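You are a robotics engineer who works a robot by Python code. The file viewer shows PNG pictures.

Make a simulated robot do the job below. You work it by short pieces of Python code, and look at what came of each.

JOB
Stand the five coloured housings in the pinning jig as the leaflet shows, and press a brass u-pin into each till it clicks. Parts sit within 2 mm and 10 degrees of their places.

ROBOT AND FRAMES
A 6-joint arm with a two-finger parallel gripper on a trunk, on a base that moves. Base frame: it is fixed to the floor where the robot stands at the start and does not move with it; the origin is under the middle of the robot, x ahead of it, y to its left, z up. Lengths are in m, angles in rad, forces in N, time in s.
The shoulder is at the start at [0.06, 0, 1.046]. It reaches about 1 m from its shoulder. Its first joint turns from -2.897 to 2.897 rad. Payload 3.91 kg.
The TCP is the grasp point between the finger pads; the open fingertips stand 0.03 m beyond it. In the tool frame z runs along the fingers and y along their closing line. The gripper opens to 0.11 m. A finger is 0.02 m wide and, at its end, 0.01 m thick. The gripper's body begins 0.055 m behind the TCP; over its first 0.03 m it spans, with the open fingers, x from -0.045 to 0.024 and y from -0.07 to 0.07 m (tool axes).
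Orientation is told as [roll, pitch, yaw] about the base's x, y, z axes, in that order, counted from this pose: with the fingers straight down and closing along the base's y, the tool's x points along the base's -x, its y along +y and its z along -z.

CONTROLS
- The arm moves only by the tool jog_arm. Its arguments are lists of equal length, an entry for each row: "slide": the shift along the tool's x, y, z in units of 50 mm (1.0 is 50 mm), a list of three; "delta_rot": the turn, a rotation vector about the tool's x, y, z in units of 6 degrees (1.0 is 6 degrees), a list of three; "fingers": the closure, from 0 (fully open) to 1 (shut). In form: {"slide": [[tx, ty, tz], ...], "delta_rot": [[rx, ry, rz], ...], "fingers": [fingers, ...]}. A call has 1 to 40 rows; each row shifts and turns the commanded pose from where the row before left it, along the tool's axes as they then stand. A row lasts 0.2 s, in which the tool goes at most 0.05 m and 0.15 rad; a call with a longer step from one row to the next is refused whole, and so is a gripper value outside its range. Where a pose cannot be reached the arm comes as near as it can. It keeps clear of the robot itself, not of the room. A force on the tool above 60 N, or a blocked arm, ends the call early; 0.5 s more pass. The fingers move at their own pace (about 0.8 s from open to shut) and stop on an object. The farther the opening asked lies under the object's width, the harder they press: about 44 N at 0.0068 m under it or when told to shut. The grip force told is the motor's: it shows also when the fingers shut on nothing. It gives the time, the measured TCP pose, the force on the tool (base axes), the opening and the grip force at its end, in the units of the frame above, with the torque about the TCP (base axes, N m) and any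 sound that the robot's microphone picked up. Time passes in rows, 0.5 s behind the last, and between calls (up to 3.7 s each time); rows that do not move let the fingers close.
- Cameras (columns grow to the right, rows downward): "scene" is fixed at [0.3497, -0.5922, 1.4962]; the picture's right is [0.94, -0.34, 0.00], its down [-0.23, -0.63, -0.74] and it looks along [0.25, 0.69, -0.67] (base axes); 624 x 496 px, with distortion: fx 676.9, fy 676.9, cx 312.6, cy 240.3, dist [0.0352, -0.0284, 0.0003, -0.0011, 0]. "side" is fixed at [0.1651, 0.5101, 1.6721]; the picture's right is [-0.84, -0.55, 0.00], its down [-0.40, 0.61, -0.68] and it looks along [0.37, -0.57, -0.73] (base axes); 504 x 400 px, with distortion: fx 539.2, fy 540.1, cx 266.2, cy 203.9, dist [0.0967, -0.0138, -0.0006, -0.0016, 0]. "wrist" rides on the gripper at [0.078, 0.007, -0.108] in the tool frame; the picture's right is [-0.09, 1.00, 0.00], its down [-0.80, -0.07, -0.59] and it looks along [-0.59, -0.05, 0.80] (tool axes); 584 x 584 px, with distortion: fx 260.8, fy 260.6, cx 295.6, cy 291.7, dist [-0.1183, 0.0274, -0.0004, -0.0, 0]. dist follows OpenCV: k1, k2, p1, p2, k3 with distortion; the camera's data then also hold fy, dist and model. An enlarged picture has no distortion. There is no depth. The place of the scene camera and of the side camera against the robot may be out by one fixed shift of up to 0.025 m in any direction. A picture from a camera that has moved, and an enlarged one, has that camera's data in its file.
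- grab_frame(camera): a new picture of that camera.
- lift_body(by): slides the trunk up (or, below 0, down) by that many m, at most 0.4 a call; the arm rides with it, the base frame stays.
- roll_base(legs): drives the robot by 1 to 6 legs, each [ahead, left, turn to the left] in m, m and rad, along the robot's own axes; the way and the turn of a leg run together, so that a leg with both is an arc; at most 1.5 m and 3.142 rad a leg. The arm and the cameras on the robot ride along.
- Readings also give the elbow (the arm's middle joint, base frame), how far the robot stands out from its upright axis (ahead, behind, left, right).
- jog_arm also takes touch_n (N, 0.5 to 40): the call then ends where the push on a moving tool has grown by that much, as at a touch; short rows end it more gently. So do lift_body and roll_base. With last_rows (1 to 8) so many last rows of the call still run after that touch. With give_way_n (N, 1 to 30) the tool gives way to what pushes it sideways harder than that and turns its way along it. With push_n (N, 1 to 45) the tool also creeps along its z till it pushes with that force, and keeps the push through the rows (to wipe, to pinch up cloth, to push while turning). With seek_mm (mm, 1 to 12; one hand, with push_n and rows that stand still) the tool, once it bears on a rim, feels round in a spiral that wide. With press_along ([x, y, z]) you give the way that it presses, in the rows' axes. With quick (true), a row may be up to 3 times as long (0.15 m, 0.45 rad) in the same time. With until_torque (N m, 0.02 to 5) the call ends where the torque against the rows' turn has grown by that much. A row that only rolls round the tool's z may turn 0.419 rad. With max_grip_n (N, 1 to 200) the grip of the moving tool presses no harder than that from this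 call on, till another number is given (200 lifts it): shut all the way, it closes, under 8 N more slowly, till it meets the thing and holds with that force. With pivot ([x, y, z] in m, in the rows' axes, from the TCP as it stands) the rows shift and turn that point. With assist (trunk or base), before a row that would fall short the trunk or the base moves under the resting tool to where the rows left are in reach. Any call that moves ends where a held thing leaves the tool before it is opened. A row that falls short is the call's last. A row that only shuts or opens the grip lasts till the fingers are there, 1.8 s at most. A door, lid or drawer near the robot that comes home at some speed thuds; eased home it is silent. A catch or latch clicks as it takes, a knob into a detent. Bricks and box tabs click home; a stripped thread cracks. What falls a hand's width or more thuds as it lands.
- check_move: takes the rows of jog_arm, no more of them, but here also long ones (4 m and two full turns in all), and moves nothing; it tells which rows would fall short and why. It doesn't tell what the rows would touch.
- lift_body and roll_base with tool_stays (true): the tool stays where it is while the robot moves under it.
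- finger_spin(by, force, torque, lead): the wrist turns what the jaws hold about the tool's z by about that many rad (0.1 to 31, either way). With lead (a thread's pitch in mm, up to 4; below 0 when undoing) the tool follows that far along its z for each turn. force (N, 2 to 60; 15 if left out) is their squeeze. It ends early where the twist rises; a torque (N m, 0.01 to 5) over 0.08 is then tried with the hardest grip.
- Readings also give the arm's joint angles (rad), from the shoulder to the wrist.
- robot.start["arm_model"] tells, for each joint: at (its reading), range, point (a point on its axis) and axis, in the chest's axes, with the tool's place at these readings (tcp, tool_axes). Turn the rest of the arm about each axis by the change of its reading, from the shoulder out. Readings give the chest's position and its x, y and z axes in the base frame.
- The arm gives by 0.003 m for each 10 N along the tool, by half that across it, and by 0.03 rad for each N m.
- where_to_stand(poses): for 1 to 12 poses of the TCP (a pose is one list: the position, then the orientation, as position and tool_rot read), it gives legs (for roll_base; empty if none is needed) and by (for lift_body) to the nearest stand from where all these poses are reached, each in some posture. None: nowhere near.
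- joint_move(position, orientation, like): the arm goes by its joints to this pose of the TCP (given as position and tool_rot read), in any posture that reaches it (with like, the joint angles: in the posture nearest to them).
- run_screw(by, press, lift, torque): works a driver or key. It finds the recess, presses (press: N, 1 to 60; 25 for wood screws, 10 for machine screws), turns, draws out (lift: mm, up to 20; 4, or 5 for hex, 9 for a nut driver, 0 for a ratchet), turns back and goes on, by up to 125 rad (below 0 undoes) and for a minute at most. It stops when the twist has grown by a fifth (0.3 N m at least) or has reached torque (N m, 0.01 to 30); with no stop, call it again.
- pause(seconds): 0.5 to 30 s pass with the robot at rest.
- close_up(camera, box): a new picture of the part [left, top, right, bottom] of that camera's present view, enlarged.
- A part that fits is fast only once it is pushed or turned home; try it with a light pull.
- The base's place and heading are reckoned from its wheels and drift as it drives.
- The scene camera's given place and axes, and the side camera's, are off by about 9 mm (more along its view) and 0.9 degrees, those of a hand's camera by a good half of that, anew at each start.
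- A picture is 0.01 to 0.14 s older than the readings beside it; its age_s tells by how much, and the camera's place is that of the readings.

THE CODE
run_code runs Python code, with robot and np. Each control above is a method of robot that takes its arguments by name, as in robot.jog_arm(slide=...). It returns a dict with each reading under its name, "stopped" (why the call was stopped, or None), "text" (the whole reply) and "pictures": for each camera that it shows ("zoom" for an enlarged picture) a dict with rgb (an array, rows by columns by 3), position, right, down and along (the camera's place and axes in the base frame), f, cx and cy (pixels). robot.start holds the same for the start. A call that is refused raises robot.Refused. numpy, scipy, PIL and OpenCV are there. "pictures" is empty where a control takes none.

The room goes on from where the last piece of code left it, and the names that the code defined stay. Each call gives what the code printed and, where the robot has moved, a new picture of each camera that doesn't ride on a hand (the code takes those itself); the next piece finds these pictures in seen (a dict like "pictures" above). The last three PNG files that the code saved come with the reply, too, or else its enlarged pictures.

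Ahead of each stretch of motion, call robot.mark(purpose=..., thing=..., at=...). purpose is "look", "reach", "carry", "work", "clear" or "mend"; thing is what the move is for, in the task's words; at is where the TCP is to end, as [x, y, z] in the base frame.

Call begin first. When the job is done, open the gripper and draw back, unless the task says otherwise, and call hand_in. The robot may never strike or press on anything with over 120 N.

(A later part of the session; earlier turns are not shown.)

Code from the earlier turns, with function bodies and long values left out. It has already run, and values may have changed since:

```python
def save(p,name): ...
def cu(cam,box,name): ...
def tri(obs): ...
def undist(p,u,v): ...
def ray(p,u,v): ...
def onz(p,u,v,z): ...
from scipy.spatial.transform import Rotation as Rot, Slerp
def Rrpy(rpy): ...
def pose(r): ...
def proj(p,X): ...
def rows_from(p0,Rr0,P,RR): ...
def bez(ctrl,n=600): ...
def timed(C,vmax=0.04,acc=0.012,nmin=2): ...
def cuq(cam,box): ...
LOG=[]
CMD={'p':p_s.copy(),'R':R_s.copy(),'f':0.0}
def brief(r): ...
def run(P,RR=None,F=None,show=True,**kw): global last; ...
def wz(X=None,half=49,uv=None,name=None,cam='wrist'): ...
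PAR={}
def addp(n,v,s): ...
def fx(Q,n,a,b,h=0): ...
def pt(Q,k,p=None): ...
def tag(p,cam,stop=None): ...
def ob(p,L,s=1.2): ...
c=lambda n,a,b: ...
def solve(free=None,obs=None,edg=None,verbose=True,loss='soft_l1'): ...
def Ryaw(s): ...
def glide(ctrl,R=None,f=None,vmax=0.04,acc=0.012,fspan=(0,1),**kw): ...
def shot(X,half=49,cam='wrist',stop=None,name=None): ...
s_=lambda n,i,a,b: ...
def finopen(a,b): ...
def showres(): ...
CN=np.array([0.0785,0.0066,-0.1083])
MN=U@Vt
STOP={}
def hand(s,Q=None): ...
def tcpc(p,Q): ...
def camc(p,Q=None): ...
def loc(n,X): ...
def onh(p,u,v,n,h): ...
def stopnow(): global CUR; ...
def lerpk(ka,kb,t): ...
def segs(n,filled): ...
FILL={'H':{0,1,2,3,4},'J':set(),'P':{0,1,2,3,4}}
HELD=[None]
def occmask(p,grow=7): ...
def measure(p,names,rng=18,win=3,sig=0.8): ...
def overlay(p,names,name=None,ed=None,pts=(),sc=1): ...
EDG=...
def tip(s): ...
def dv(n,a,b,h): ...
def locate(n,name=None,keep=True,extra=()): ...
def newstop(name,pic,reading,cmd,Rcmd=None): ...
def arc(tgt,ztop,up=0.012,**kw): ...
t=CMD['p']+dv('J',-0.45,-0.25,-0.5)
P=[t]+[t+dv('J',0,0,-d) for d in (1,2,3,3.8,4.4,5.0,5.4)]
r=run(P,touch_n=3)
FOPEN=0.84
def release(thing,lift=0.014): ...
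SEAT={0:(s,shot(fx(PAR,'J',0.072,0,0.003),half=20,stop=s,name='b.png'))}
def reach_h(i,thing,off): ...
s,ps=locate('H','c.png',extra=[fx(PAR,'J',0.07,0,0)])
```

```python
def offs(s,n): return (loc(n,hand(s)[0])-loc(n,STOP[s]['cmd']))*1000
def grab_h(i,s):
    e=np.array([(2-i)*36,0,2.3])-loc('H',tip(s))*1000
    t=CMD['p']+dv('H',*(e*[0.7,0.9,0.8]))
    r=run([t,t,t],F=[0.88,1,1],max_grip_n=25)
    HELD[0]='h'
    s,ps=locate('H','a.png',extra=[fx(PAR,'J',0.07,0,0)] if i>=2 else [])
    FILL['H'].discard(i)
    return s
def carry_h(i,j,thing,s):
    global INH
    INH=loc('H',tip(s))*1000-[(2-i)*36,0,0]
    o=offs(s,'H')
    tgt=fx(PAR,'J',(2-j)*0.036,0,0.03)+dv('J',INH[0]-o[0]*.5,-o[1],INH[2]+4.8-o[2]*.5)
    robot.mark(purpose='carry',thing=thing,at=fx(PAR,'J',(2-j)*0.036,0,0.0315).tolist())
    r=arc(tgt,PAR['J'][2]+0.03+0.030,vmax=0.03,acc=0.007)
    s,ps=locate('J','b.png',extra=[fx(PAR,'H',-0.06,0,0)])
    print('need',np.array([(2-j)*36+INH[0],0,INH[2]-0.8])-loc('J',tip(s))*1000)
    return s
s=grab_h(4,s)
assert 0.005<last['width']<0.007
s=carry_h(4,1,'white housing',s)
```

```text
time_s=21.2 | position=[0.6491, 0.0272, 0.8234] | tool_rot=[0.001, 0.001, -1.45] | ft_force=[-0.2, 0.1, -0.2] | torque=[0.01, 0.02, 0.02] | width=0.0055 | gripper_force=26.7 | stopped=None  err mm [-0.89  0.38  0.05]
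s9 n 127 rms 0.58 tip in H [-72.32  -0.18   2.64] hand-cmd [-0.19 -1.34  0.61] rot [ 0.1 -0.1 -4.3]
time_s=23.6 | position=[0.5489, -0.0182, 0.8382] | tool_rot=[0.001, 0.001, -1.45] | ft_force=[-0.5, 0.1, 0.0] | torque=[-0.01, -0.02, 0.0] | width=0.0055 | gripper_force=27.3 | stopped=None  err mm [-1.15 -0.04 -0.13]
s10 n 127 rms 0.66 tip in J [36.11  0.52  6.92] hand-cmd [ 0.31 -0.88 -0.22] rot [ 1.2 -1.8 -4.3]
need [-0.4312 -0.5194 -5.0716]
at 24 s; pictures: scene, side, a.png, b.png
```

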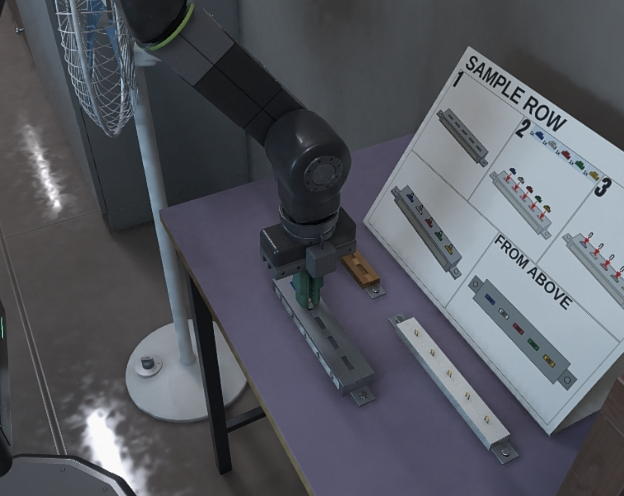

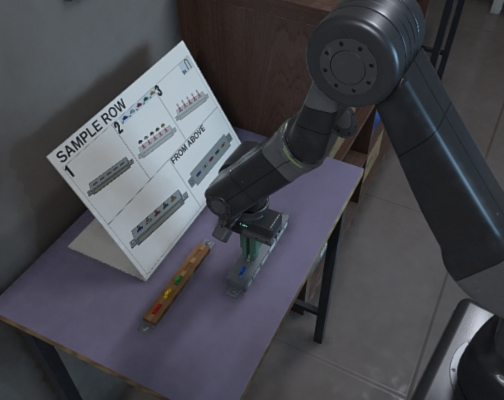

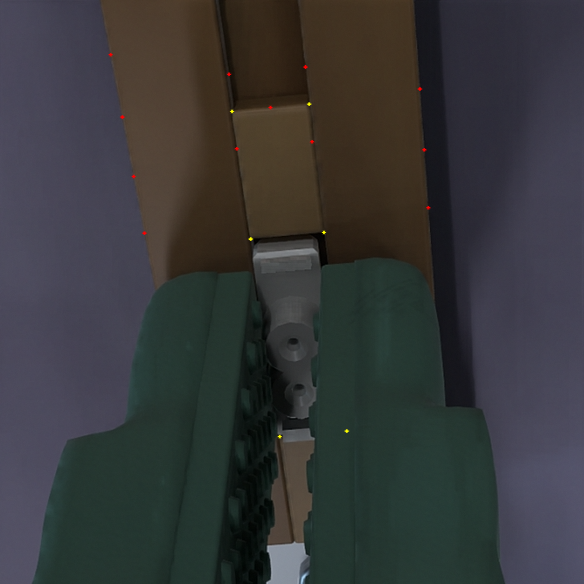

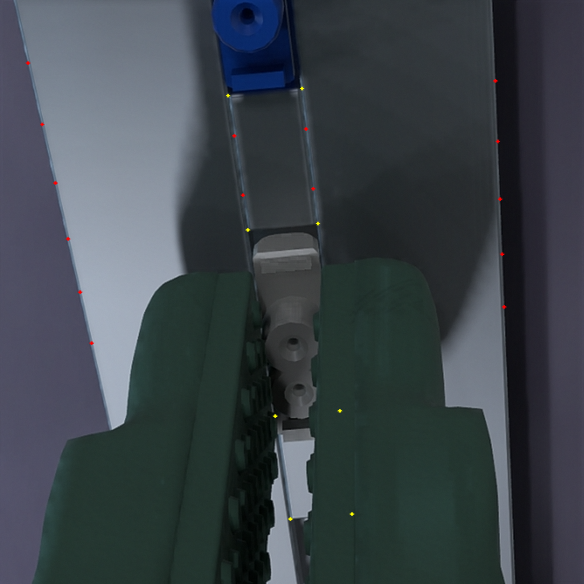

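```python
def seat_h(j,s,g=0.8):
    need=np.array([(2-j)*36+INH[0],0,INH[2]-0.8])-loc('J',tip(s))*1000;o=offs(s,'J')
    t=CMD['p']+dv('J',need[0]*g,need[1]*g,-0.4);D=-need[2]-0.4+0.8
    P=[t]+[t+dv('J',0,0,-d*D) for d in (.25,.5,.7,.82,.92,1)]
    r=run(P,touch_n=3)
    s,ps=locate('J','a.png',extra=[fx(PAR,'H',-0.06,0,0)])
    print('seat height error',loc('J',tip(s))[2]*1000-(INH[2]-0.8))
    if r['stopped']:
        CMD['p']=CMD['p']+[0,0,(offs(s,'J')[2]-o[2]-0.2)/1000]
    return s,loc('J',tip(s))[2]*1000-(INH[2]-0.8)
s,e=seat_h(1,s)
assert abs(e)<0.6
release('white housing');FILL['J'].add(1)
s,ps=locate('J',None,extra=[fx(PAR,'H',-0.06,0,0)])
SEAT[1]=(s,shot(fx(PAR,'J',0.036,0,0.003),half=20,stop=s,name='b.png'))
reach_h(0,'red housing',(0,-1.0,0.3))
s,ps=locate('H','c.png')
```

```text
time_s=25.5 | position=[0.5486, -0.0191, 0.8331] | tool_rot=[0.001, 0.001, -1.45] | ft_force=[0.3, 0.0, 0.2] | torque=[-0.02, 0.02, -0.02] | width=0.0055 | gripper_force=27.2 | stopped=None  err mm [-1.09 -0.55  0.65]
s11 n 125 rms 0.65 tip in J [35.89  0.26  1.61] hand-cmd [ 0.42 -0.75  0.34] rot [ 1.7 -2.6 -4.3]
seat height error -0.23162062355666158
time_s=27.0 | position=[0.549, -0.0194, 0.8472] | tool_rot=[0.001, 0.001, -1.45] | ft_force=[-0.8, 0.0, 0.7] | torque=[0.04, -0.06, -0.02] | width=0.0173 | gripper_force=0.1 | stopped=None  err mm [-0.69 -0.85  0.75]
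s12 n 143 rms 0.84 tip in J [35.52  0.23 15.64] hand-cmd [ 0.06 -0.74  0.38] rot [ 1.  -1.2 -3.1]
time_s=29.9 | position=[0.6304, 0.1705, 0.8237] | tool_rot=[0.001, 0.001, -1.45] | ft_force=[-0.2, 0.0, 0.0] | torque=[0.01, 0.01, 0.02] | width=0.0173 | gripper_force=0.1 | stopped=None  err mm [-1.22  0.72  0.48]
s13 n 45 rms 0.69 tip in H [72.36  1.13  2.58] hand-cmd [0.35 0.13 0.68] rot [ 0.3 -0.1 -2.5]
at 30 s; pictures: scene, side, a.png, b.png, c.png
```

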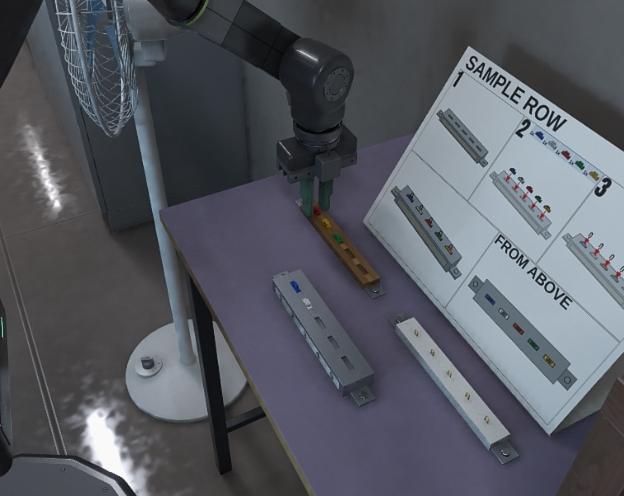

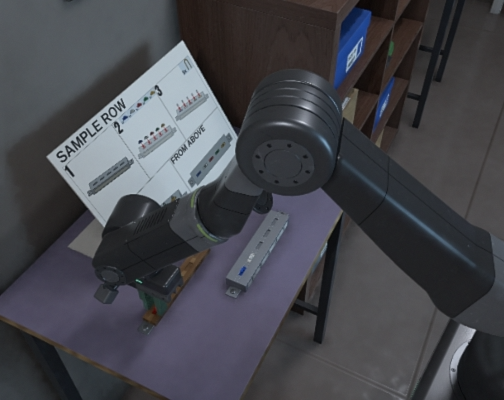

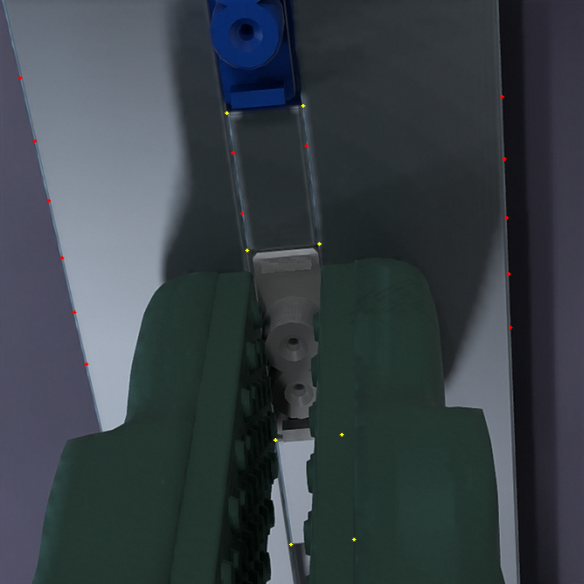

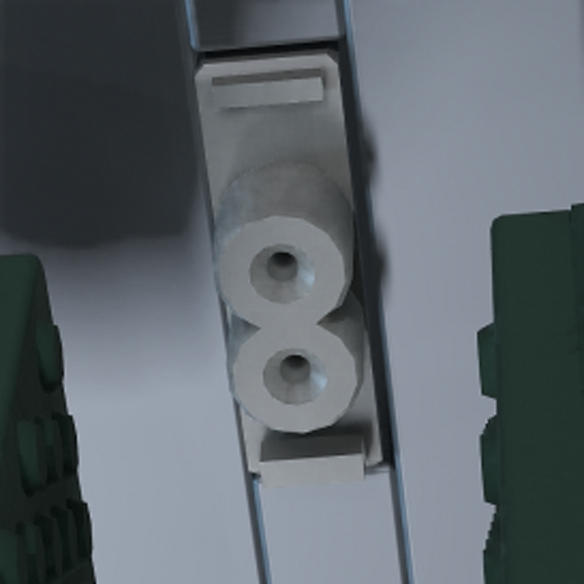

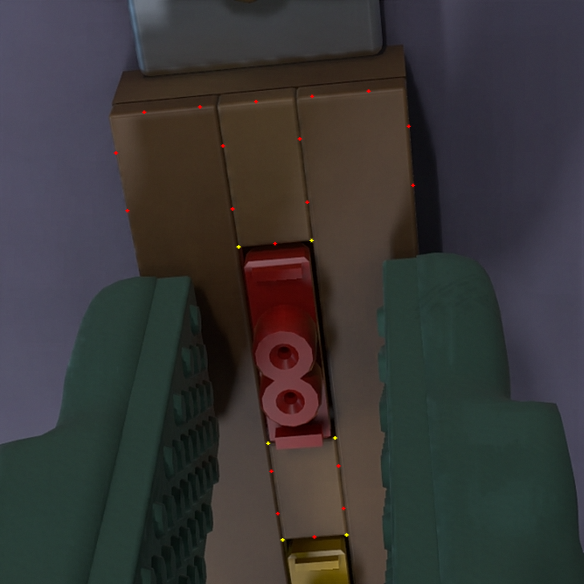

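```python
def newstop(name,pic,reading,cmd,Rcmd=None):
    M=np.c_[pic['right'],pic['down'],pic['along']];U,_,Vt=np.linalg.svd(M);Rc=U@Vt@MN.T
    R=Rot.from_matrix([Rc,reading[1]]).mean(weights=[1,1.5]).as_matrix();Tc=np.array(pic['position'])-R@CN
    Ts=[Tc,reading[0]]
    STOP[name]=dict(STOP.get(name,{}),T=np.mean(Ts,axis=0),R=R,Tc=Tc,Tr=reading[0],cmd=cmd,Rc=Rc,Rr=reading[1])
    PAR.pop(name,None);addp(name,[0]*6,[.0005]*3+[.001]*3)
def sync(s):
    CMD['p'],CMD['R']=[x.copy() for x in hand(s)]
def carry_h(i,j,thing,s):
    global INH
    INH=loc('H',tip(s))*1000-[(2-i)*36,0,0];sync(s)
    tgt=fx(PAR,'J',(2-j)*0.036,0,0.03)+dv('J',INH[0],0,INH[2]+4.8)
    robot.mark(purpose='carry',thing=thing,at=fx(PAR,'J',(2-j)*0.036,0,0.0315).tolist())
    r=arc(tgt,PAR['J'][2]+0.03+0.032,R=Ryaw(PAR['J'][3]),vmax=0.035,acc=0.007)
    s,ps=locate('J','b.png',extra=[fx(PAR,'H',-0.07,0,0)])
    print('need',np.array([(2-j)*36+INH[0],0,INH[2]-0.8])-loc('J',tip(s))*1000)
    return s
s=grab_h(0,s)
assert 0.005<last['width']<0.007
s=carry_h(0,2,'red housing',s)
```

```text
time_s=31.8 | position=[0.6294, 0.1695, 0.8249] | tool_rot=[-0.001, 0.004, -1.449] | ft_force=[-0.4, -0.7, -0.4] | torque=[-0.06, 0.01, 0.01] | width=0.0054 | gripper_force=27.2 | stopped=None  err mm [-1.24  0.1   1.91]
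s14 n 28 rms 1.11 tip in H [72.43 -0.13  2.86] hand-cmd [ 0.58 -0.08  1.19] rot [ 3.   1.3 -4.9]
time_s=34.7 | position=[0.553, -0.0539, 0.839] | tool_rot=[0.004, -0.003, -1.44] | ft_force=[0.4, 0.3, 0.1] | torque=[0.0, 0.02, 0.0] | width=0.0054 | gripper_force=26.7 | stopped=None  err mm [-0.19 -0.51  0.15]
s15 n 108 rms 0.67 tip in J [-0.25  0.41  7.12] hand-cmd [-0.6   0.25 -0.54] rot [-2.  -5.6  4.2]
need [ 0.6826 -0.4126 -5.056 ]
at 35 s; pictures: scene, side, a.png, b.png
```

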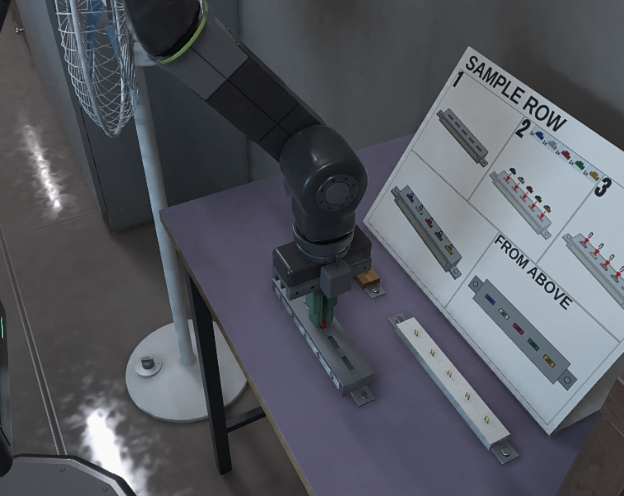

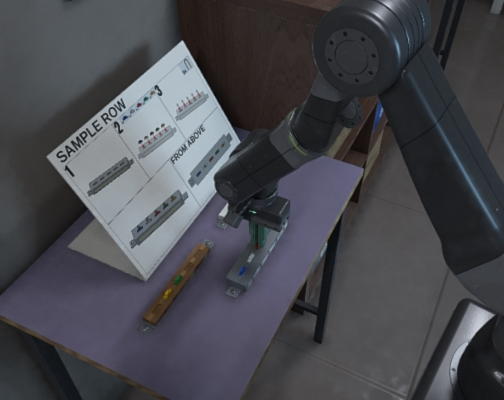

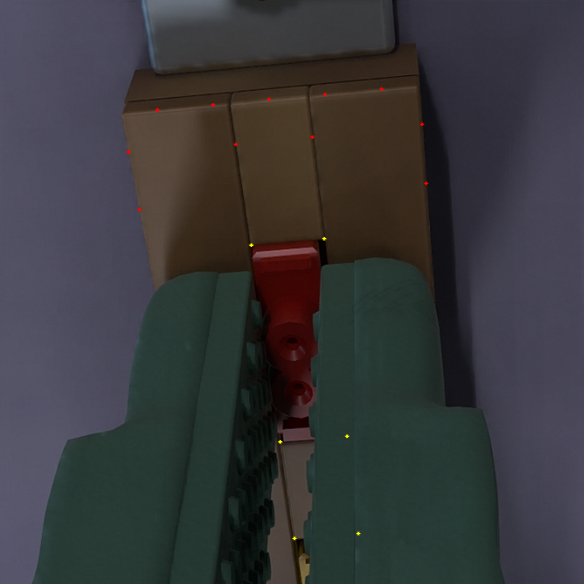

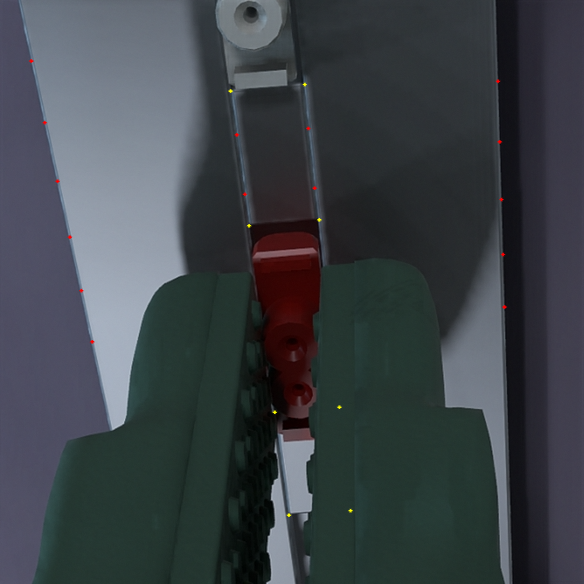

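```python
# restore the true commanded pose (offsets are not carried in the command)
Tm,Rm=hand('s14');Rc_=Ryaw(0.126);pc_=STOP['s14']['cmd']
CMD['p']=pc_+Rc_@Rm.T@(CMD['p']-Tm);CMD['R']=Rc_@Rm.T@CMD['R'];STOP[s]['cmd']=CMD['p'].copy()
print(offs(s,'J'))
INH[0]=0.1;INH[2]=2.65
def reach_h(i,thing,off):
    tgt=fx(PAR,'H',(2-i)*0.036,0,0.03+0.0022)-dv('H',*off)
    robot.mark(purpose='reach',thing=thing,at=tgt.tolist())
    p=CMD['p'];zt=PAR['J'][2]+0.03+0.028;a=p.copy();a[2]=zt;b=tgt.copy();b[2]=zt
    return glide([a,b,tgt+[0,0,0.014],tgt],R=Ryaw(0.127),vmax=0.035,acc=0.007)
s,e=seat_h(2,s)
assert abs(e)<0.6
release('red housing');FILL['J'].add(2)
s,ps=locate('J',None,extra=[fx(PAR,'H',-0.07,0,0)])
SEAT[2]=(s,shot(fx(PAR,'J',0.0,0,0.003),half=20,stop=s,name='b.png'))
PV=[shot(fx(PAR,'P',0.08,0,0.003),half=55,stop=s)]
reach_h(2,'green housing',(0.1,-0.5,0.4))
s,ps=locate('H','c.png')
```

```text
[ 0.373  -0.6996  0.0693]
time_s=36.1 | position=[0.5533, -0.0543, 0.836] | tool_rot=[0.004, -0.003, -1.44] | ft_force=[0.4, -0.3, 1.0] | torque=[0.01, 0.0, 0.0] | width=0.0054 | gripper_force=27.4 | stopped=stopped in row 4: the force on the tool changed by as much as was asked; the commanded pose now lies on the row's line, as far along as the tool got  err mm [-0.6  -0.3   3.83]
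s16 n 98 rms 0.76 tip in J [0.53 0.28 5.28] hand-cmd [ 0.85 -0.48  4.3 ] rot [-1.4 -4.8  4.1]
seat height error 3.429266642447045
Traceback (most recent call last):
  File "code33", line 13, in <module>
    assert abs(e)<0.6
           ^^^^^^^^^^
AssertionError
at 36 s; pictures: scene, side, a.png
```

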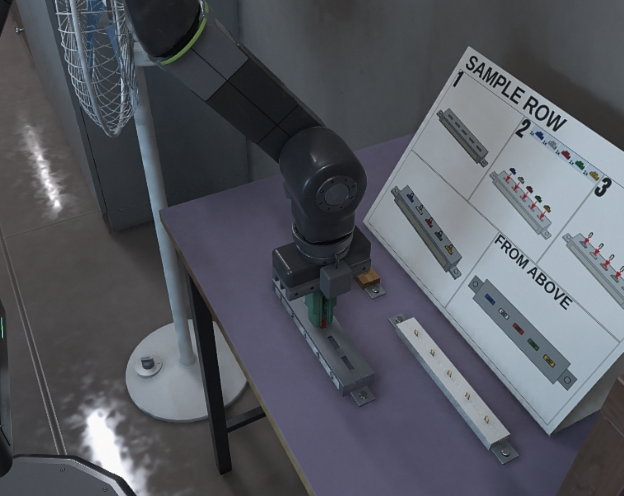

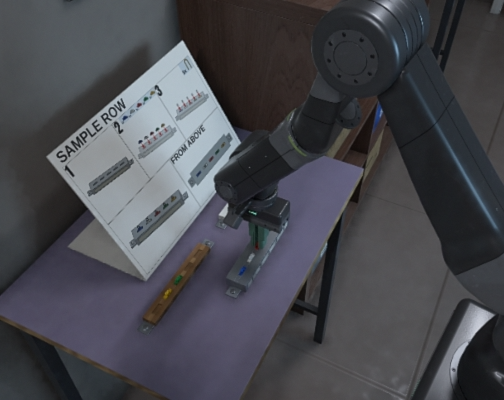

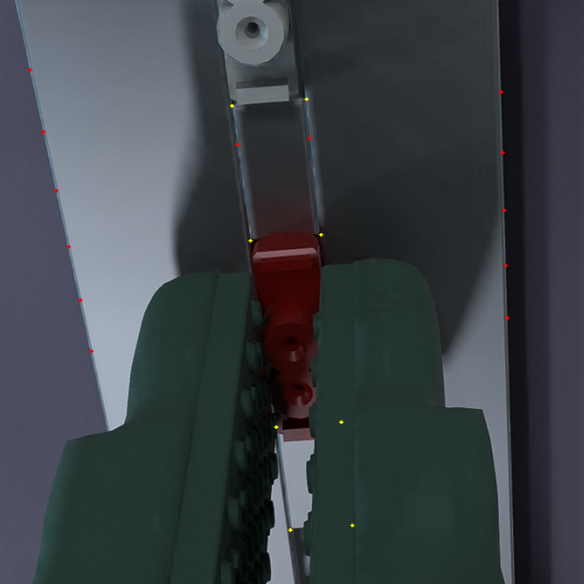

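```python
t=CMD['p']+dv('J',-0.35,-0.2,0.35)
P=[t,t]+[t+dv('J',0,0,-d) for d in (0.6,1.4,2.4,3.3,3.9,4.4)]
r=run(P,touch_n=3)
s,ps=locate('J','a.png',extra=[fx(PAR,'H',-0.07,0,0)])
```

```text
time_s=38.0 | position=[0.5539, -0.0549, 0.8351] | tool_rot=[0.004, -0.003, -1.44] | ft_force=[0.9, -0.4, 0.4] | torque=[-0.03, -0.01, -0.02] | width=0.0054 | gripper_force=27.6 | stopped=stopped in row 7: the force on the tool changed by as much as was asked; the commanded pose now lies on the row's line, as far along as the tool got  err mm [ 0.15 -0.53  2.95]
s17 n 106 rms 0.68 tip in J [-0.3   0.36  3.07] hand-cmd [ 0.4  -0.22  2.11] rot [-2.2 -5.3  4.2]
at 38 s; pictures: scene, side, a.png
```

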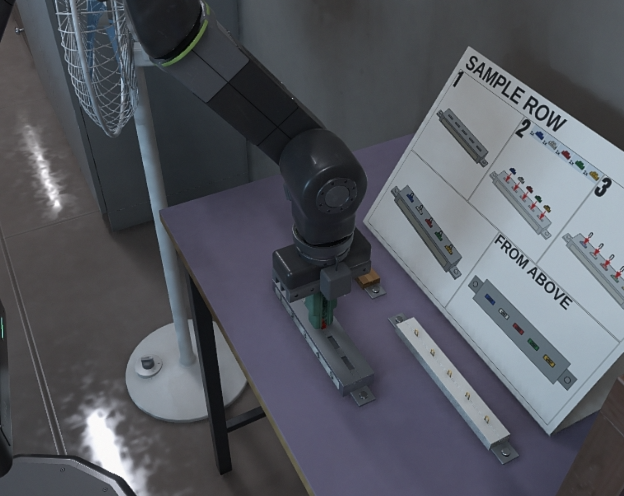

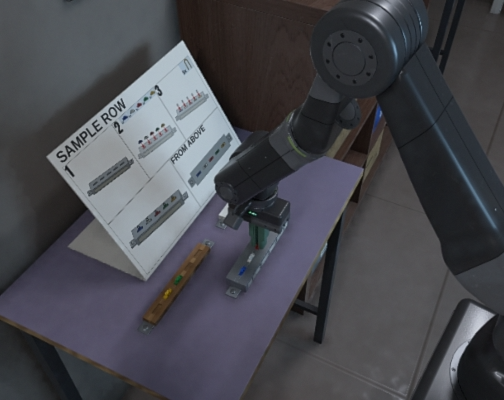

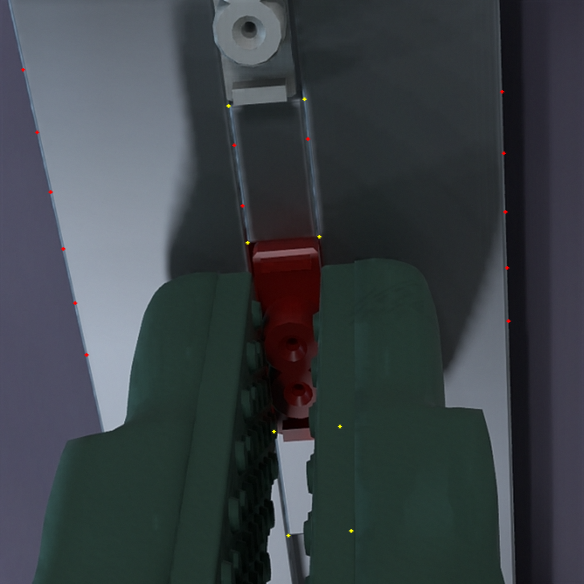

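```python
CMD['p']=CMD['p']+[0,0,0.0019]
t=CMD['p']+dv('J',0,-0.3,0)
P=[t]+[t+dv('J',0,0,-d) for d in (0.6,1.1,1.5,1.8)]
r=run(P,touch_n=5)
s,ps=locate('J','a.png',extra=[fx(PAR,'H',-0.07,0,0)])
GS=shot(fx(PAR,'J',0.0,0,0.003),half=26,cam='scene',stop=s,name='b.png')
```

```text
time_s=39.3 | position=[0.553, -0.0542, 0.8328] | tool_rot=[0.004, -0.003, -1.44] | ft_force=[0.6, -1.5, -0.5] | torque=[0.0, -0.01, -0.05] | width=0.0054 | gripper_force=27.3 | stopped=None  err mm [-0.45  0.21  0.55]
s18 n 104 rms 0.66 tip in J [-0.32 -0.21  1.29] hand-cmd [ 0.37 -0.5   0.23] rot [-2.  -5.8  4.3]
at 39 s; pictures: scene, side, a.png, b.png
```

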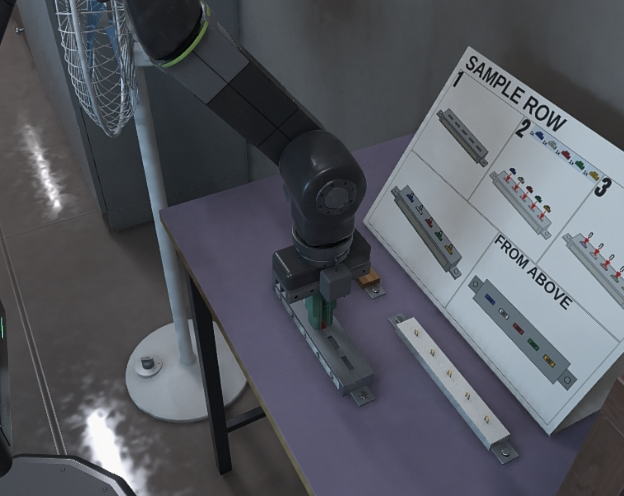

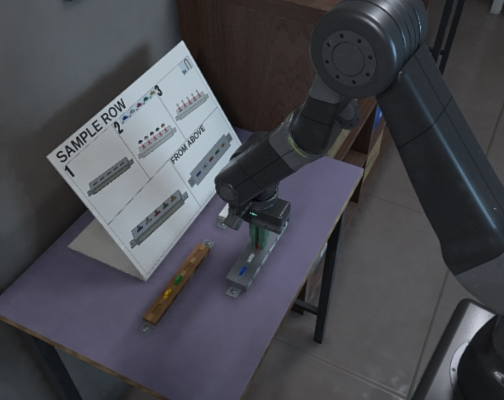

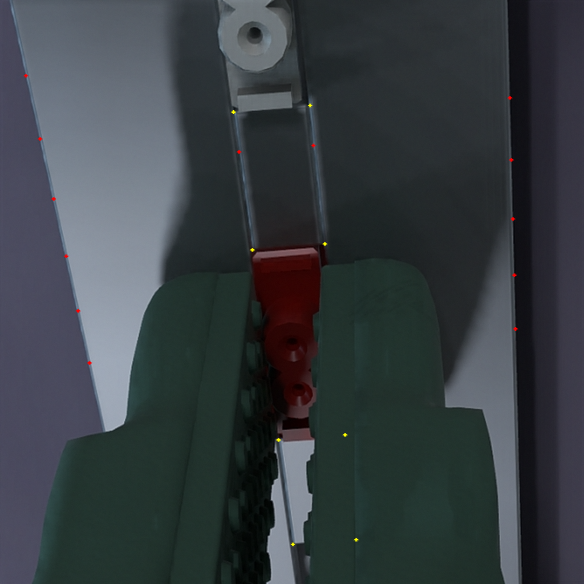

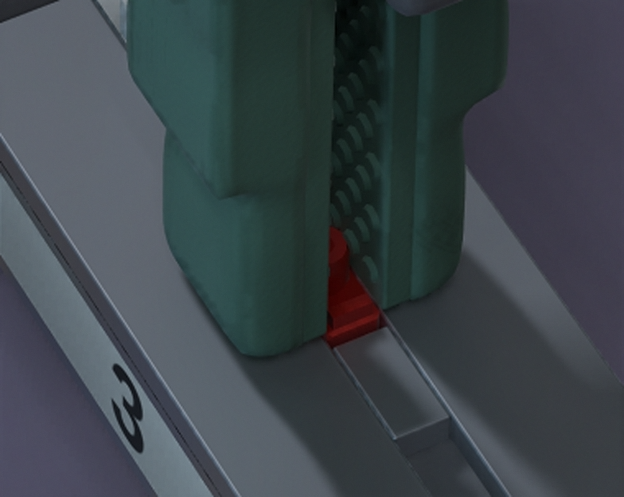

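```python
release('red housing');FILL['J'].add(2)
s,ps=locate('J',None,extra=[fx(PAR,'H',-0.07,0,0)])
SEAT[2]=(s,shot(fx(PAR,'J',0.0,0,0.003),half=20,stop=s,name='b.png'))
PV=[shot(fx(PAR,'P',0.08,0,0.003),half=55,stop=s,name='a.png')]
reach_h(2,'green housing',(0.2,-0.4,0.4))
s,ps=locate('H','c.png')
```

```text
time_s=40.8 | position=[0.5544, -0.0555, 0.8456] | tool_rot=[0.002, -0.003, -1.44] | ft_force=[0.5, -0.2, 0.6] | torque=[0.01, 0.02, -0.03] | width=0.0174 | gripper_force=0.1 | stopped=None  err mm [ 0.95 -1.09 -0.65]
s19 n 128 rms 0.85 tip in J [-0.6   0.01 14.94] hand-cmd [ 0.06 -0.24 -0.12] rot [-1.2 -4.3  6. ]
time_s=43.4 | position=[0.6403, 0.099, 0.823] | tool_rot=[0.002, 0.002, -1.44] | ft_force=[0.5, -0.2, 0.0] | torque=[-0.04, -0.02, -0.02] | width=0.0174 | gripper_force=0.0 | stopped=None  err mm [ 0.15  0.92 -0.12]
s20 n 92 rms 0.77 tip in H [0.03 0.67 2.29] hand-cmd [0.18 0.19 0.49] rot [ 1.9 -2.5  4.3]
at 43 s; pictures: scene, side, b.png, a.png, c.png
```

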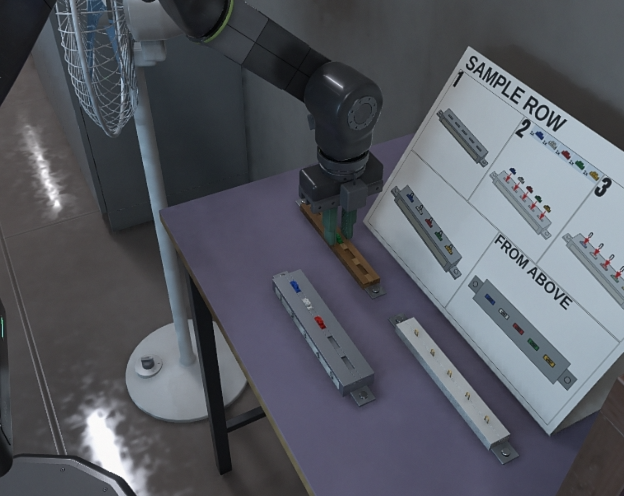

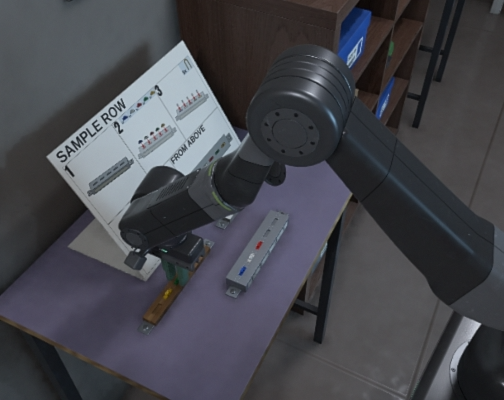

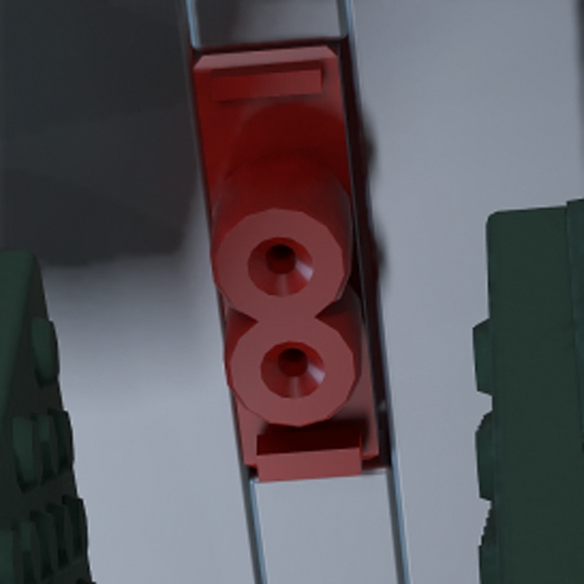

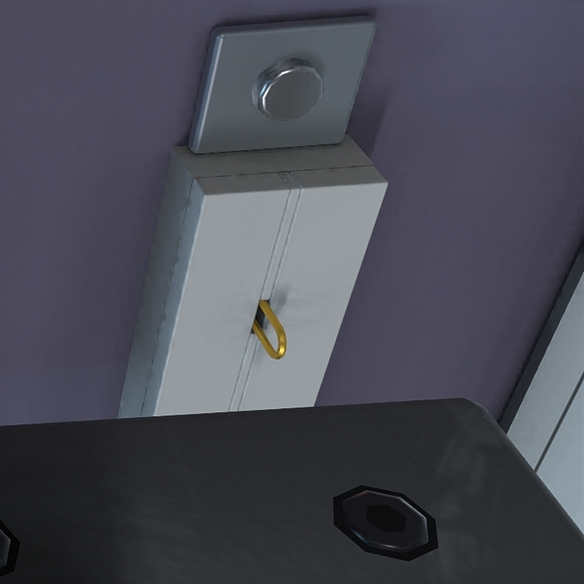

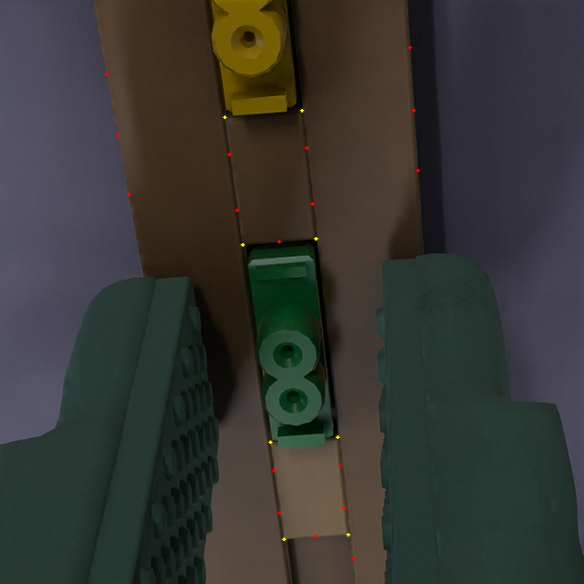

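```python
def carry_h(i,j,thing,s):
    global INH
    INH=loc('H',tip(s))*1000-[(2-i)*36,0,0];INH[0]-=0.35;INH[2]=2.2
    tgt=fx(PAR,'J',(2-j)*0.036,0,0.03)+dv('J',INH[0]+0.25-0.1,0.3,7.0)
    robot.mark(purpose='carry',thing=thing,at=fx(PAR,'J',(2-j)*0.036,0,0.0315).tolist())
    r=arc(tgt,PAR['J'][2]+0.03+0.034,vmax=0.035,acc=0.007)
    s,ps=locate('J','b.png',extra=[fx(PAR,'H',-0.08,0,0)])
    print('need',np.array([(2-j)*36+INH[0],0,INH[2]-0.8])-loc('J',tip(s))*1000)
    return s
s=grab_h(2,s)
assert 0.005<last['width']<0.007
s=carry_h(2,3,'green housing',s)
GS=shot(fx(PAR,'J',-0.036,0,0.003),half=26,cam='scene',stop=s,name='c.png')
```

```text
time_s=45.6 | position=[0.6388, 0.0976, 0.8228] | tool_rot=[-0.005, -0.002, -1.441] | ft_force=[0.3, 0.4, -0.3] | torque=[-0.01, 0.0, -0.03] | width=0.0055 | gripper_force=27.2 | stopped=None  err mm [-0.76 -0.38 -0.32]
s21 n 73 rms 0.78 tip in H [ 0.18 -0.31  1.98] hand-cmd [0.43 0.01 0.18] rot [-1.6  4.1  3.6]
time_s=48.5 | position=[0.5577, -0.0902, 0.8375] | tool_rot=[-0.005, -0.002, -1.441] | ft_force=[0.2, 0.1, 0.2] | torque=[0.01, 0.01, 0.04] | width=0.0055 | gripper_force=27.3 | stopped=None  err mm [-0.4  -0.68 -0.69]
s22 n 89 rms 0.95 tip in J [-35.63  -0.69   6.84] hand-cmd [ 0.38 -0.95 -0.16] rot [0.5 1.3 3.1]
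need [-0.5478  0.6875 -5.4435]
at 48 s; pictures: scene, side, a.png, b.png, c.png
```

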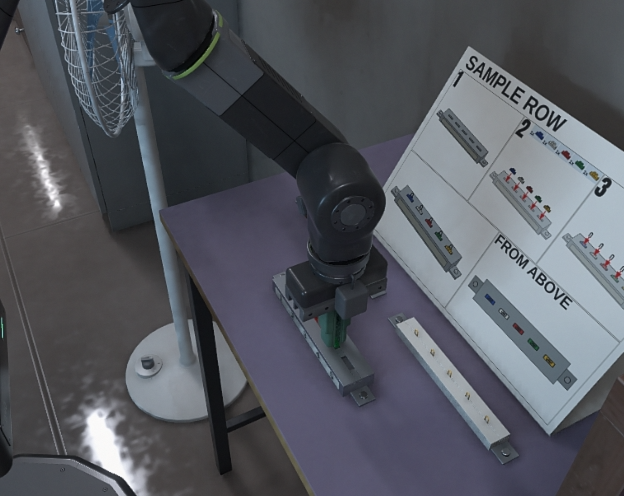

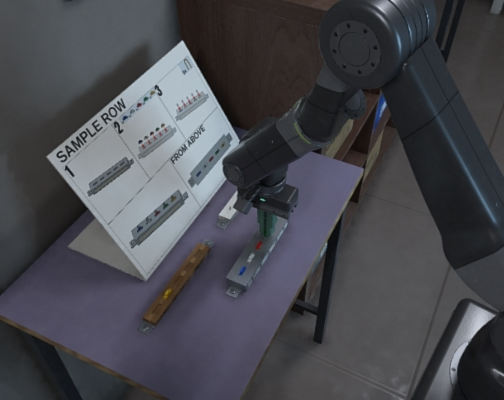

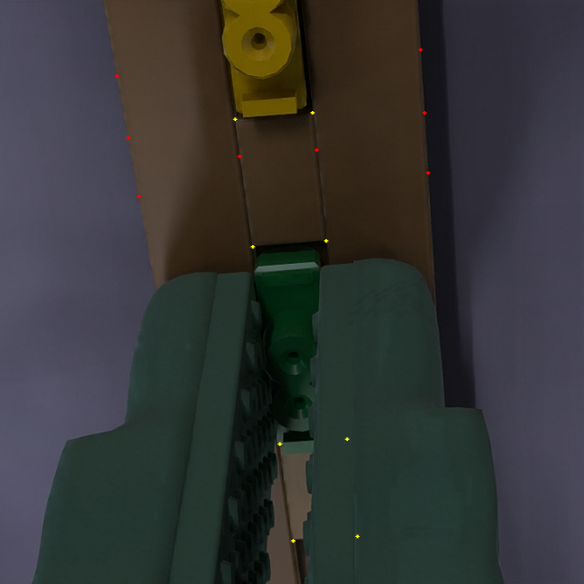

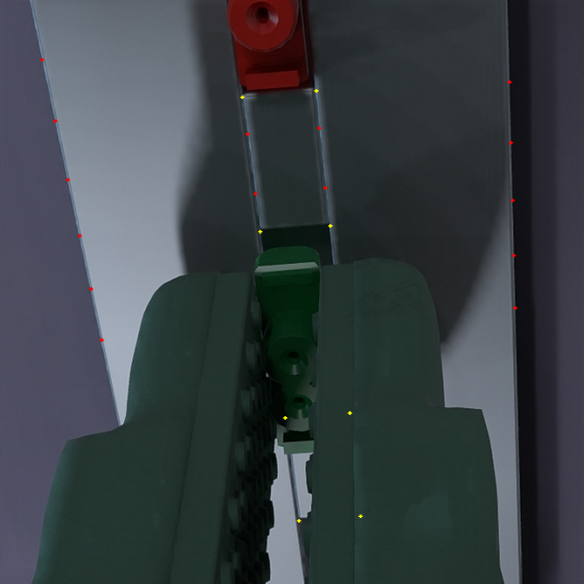

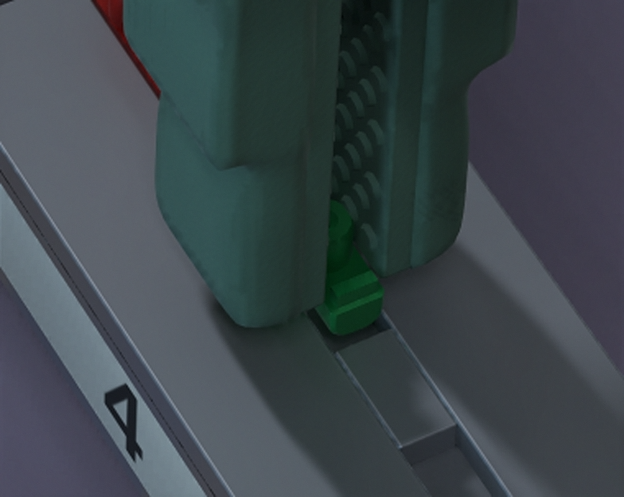

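```python
t=CMD['p']+dv('J',0.03,0.35,-1.0)
r=run([t])
s,ps=locate('J','a.png',extra=[fx(PAR,'H',-0.08,0,0)])
```

```text
time_s=48.8 | position=[0.5572, -0.0903, 0.837] | tool_rot=[-0.005, -0.002, -1.441] | ft_force=[0.8, -0.1, -0.4] | torque=[0.0, -0.01, -0.03] | width=0.0055 | gripper_force=27.5 | stopped=None  err mm [-1.24 -0.86 -0.19]
s23 n 88 rms 0.87 tip in J [-35.73  -0.04   6.16] hand-cmd [ 0.27 -0.64  0.16] rot [-0.1  1.8  2.4]
at 49 s; pictures: scene, side, a.png
```

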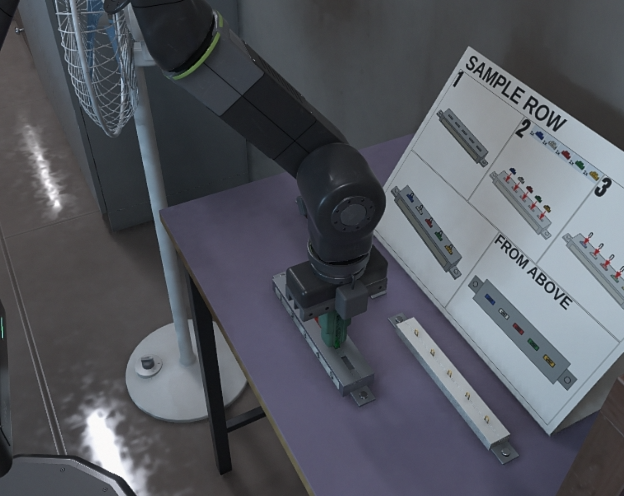

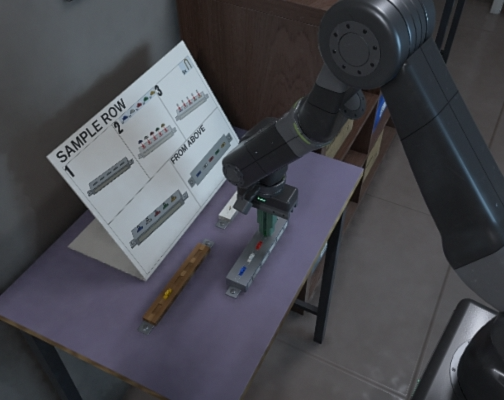

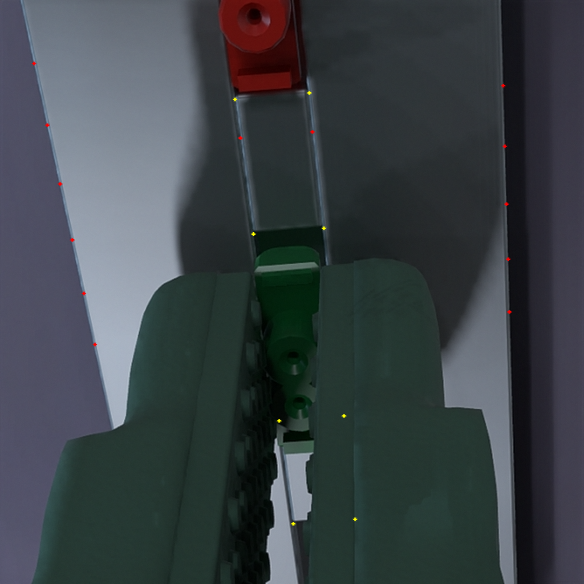

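```python
o=offs(s,'J')
t=CMD['p']+dv('J',0.22,0.0,-0.2)
P=[t]+[t+dv('J',0,0,-d) for d in (0.8,1.8,2.9,3.8,4.4,4.9)]
r=run(P,touch_n=4)
s,ps=locate('J','a.png',extra=[fx(PAR,'H',-0.08,0,0)])
if r['stopped']: CMD['p']=CMD['p']+[0,0,(offs(s,'J')[2]-o[2]-0.1)/1000]
```

```text
time_s=50.5 | position=[0.5573, -0.0896, 0.8327] | tool_rot=[-0.003, -0.002, -1.441] | ft_force=[0.2, -0.3, 0.9] | torque=[0.01, -0.04, 0.0] | width=0.0055 | gripper_force=27.7 | stopped=None  err mm [-1.12 -0.38  0.61]
s24 n 85 rms 0.88 tip in J [-34.93  -0.26   1.01] hand-cmd [ 0.84 -0.9   0.11] rot [0.2 0.3 2.6]
at 50 s; pictures: scene, side, a.png
```

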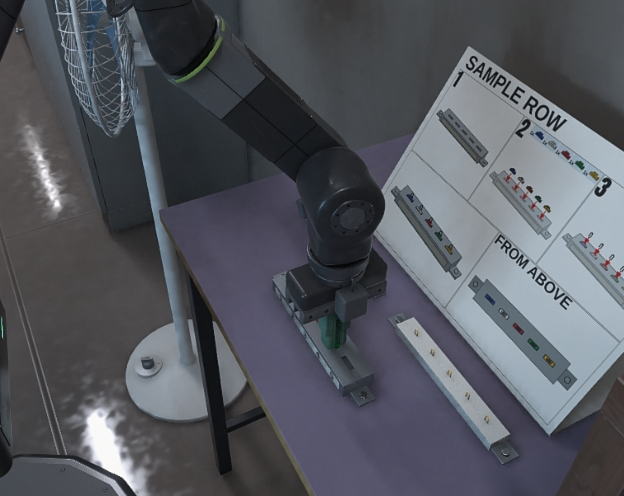

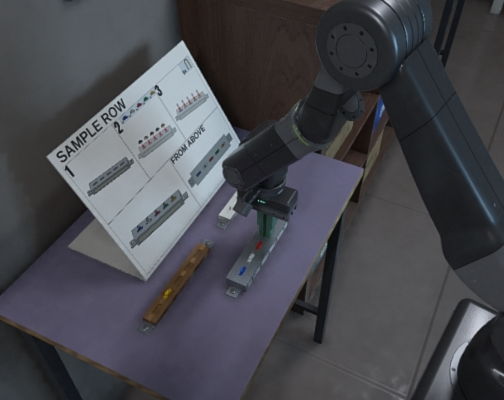

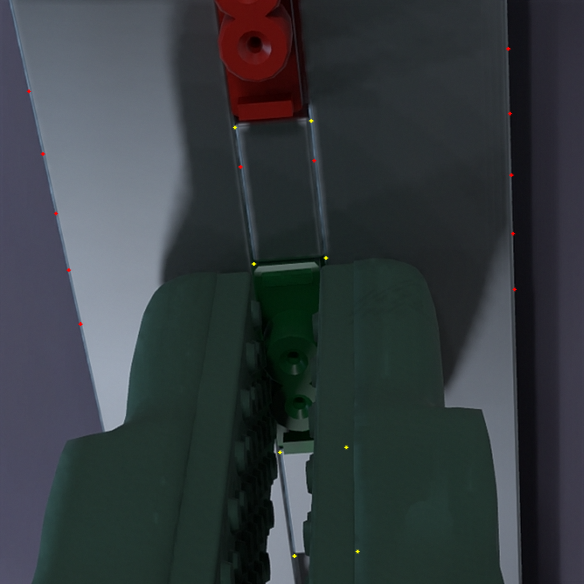

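```python
release('green housing');FILL['J'].add(3)
s,ps=locate('J',None,extra=[fx(PAR,'H',-0.08,0,0)])
SEAT[3]=(s,shot(fx(PAR,'J',-0.036,0,0.003),half=20,stop=s,name='c.png'))
PV.append(shot(fx(PAR,'P',0.065,0,0.003),half=55,stop=s))
reach_h(1,'yellow housing',(0.4,0.1,0.4))
s,ps=locate('H',None)
e=np.array([36,0,2.3])-loc('H',tip(s))*1000
assert np.abs(e).max()<1.5
s=grab_h(1,s)
assert 0.005<last['width']<0.007
```

```text
time_s=52.2 | position=[0.5575, -0.0898, 0.8462] | tool_rot=[-0.005, -0.002, -1.441] | ft_force=[-0.3, 0.4, -0.1] | torque=[0.0, -0.04, 0.0] | width=0.0171 | gripper_force=0.1 | stopped=None  err mm [-0.92 -0.58  0.11]
s25 n 112 rms 1.02 tip in J [-35.34   0.07  14.46] hand-cmd [ 0.41 -0.5  -0.44] rot [0.5 2.7 5. ]
time_s=55.1 | position=[0.634, 0.1354, 0.8236] | tool_rot=[-0.005, -0.002, -1.441] | ft_force=[0.3, 0.0, 0.4] | torque=[-0.04, 0.02, -0.01] | width=0.0171 | gripper_force=0.0 | stopped=None  err mm [-1.13  1.87  0.48]
s26 n 101 rms 0.84 tip in H [36.92 -0.06  2.18] hand-cmd [1.35 0.18 0.38] rot [-1.5  4.8  4.4]
time_s=57.2 | position=[0.6365, 0.1333, 0.8226] | tool_rot=[0.001, -0.001, -1.439] | ft_force=[0.2, -0.1, -0.3] | torque=[0.04, 0.03, -0.01] | width=0.0056 | gripper_force=27.0 | stopped=None  err mm [ 1.23  0.4  -0.61]
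s27 n 74 rms 0.84 tip in H [34.13  0.26  2.42] hand-cmd [-0.81  0.26  0.53] rot [-0.4 -1.4  4.3]
at 57 s; pictures: scene, side, c.png, a.png
```

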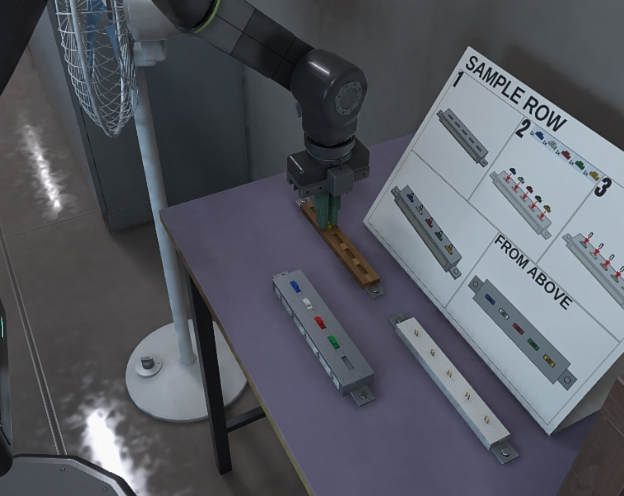

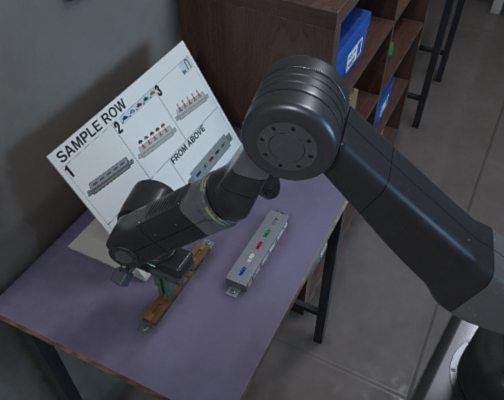

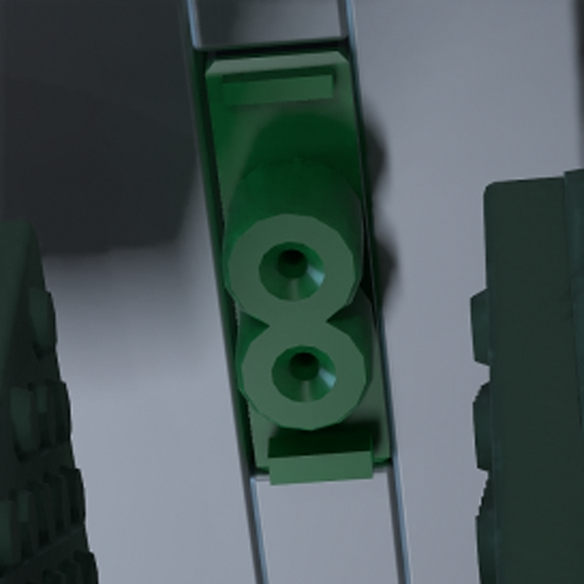

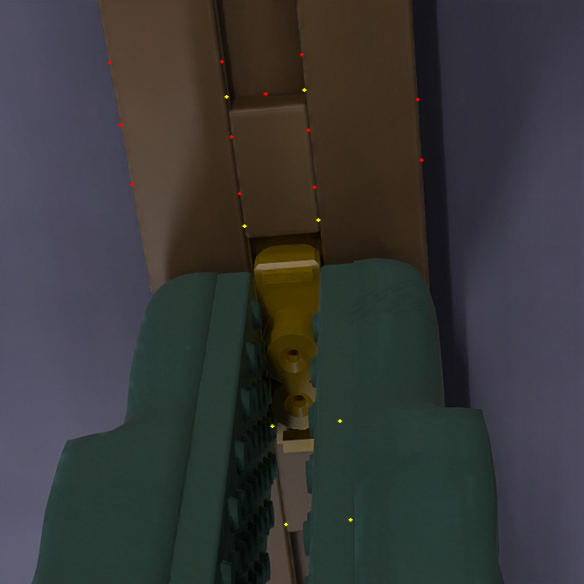

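```python
bad=set(id(p) for p in STOP['s27']['pics']);EDG[:]=[e for e in EDG if id(e[0]) not in bad]
tgt=fx(PAR,'J',-0.072,0,0.03)+dv('J',0.6+0.3-0.35,0.6,6.7)
robot.mark(purpose='carry',thing='yellow housing',at=fx(PAR,'J',-0.072,0,0.0315).tolist())
r=arc(tgt,PAR['J'][2]+0.03+0.036,vmax=0.04,acc=0.007)
s,ps=locate('J','b.png',extra=[fx(PAR,'H',-0.085,0,0)])
GS=shot(fx(PAR,'J',-0.072,0,0.003),half=26,cam='scene',stop=s,name='c.png')
```

```text
time_s=60.3 | position=[0.5625, -0.1244, 0.8393] | tool_rot=[0.001, -0.001, -1.439] | ft_force=[0.7, 0.1, -1.4] | torque=[0.02, 0.02, -0.01] | width=0.0056 | gripper_force=27.1 | stopped=None  err mm [-0.38  0.22  1.41]
s28 n 65 rms 0.78 tip in J [-71.16  -0.01   6.01] hand-cmd [ 0.32 -0.66 -0.69] rot [-0.7 -1.9  3.9]
at 60 s; pictures: scene, side, b.png, c.png
```

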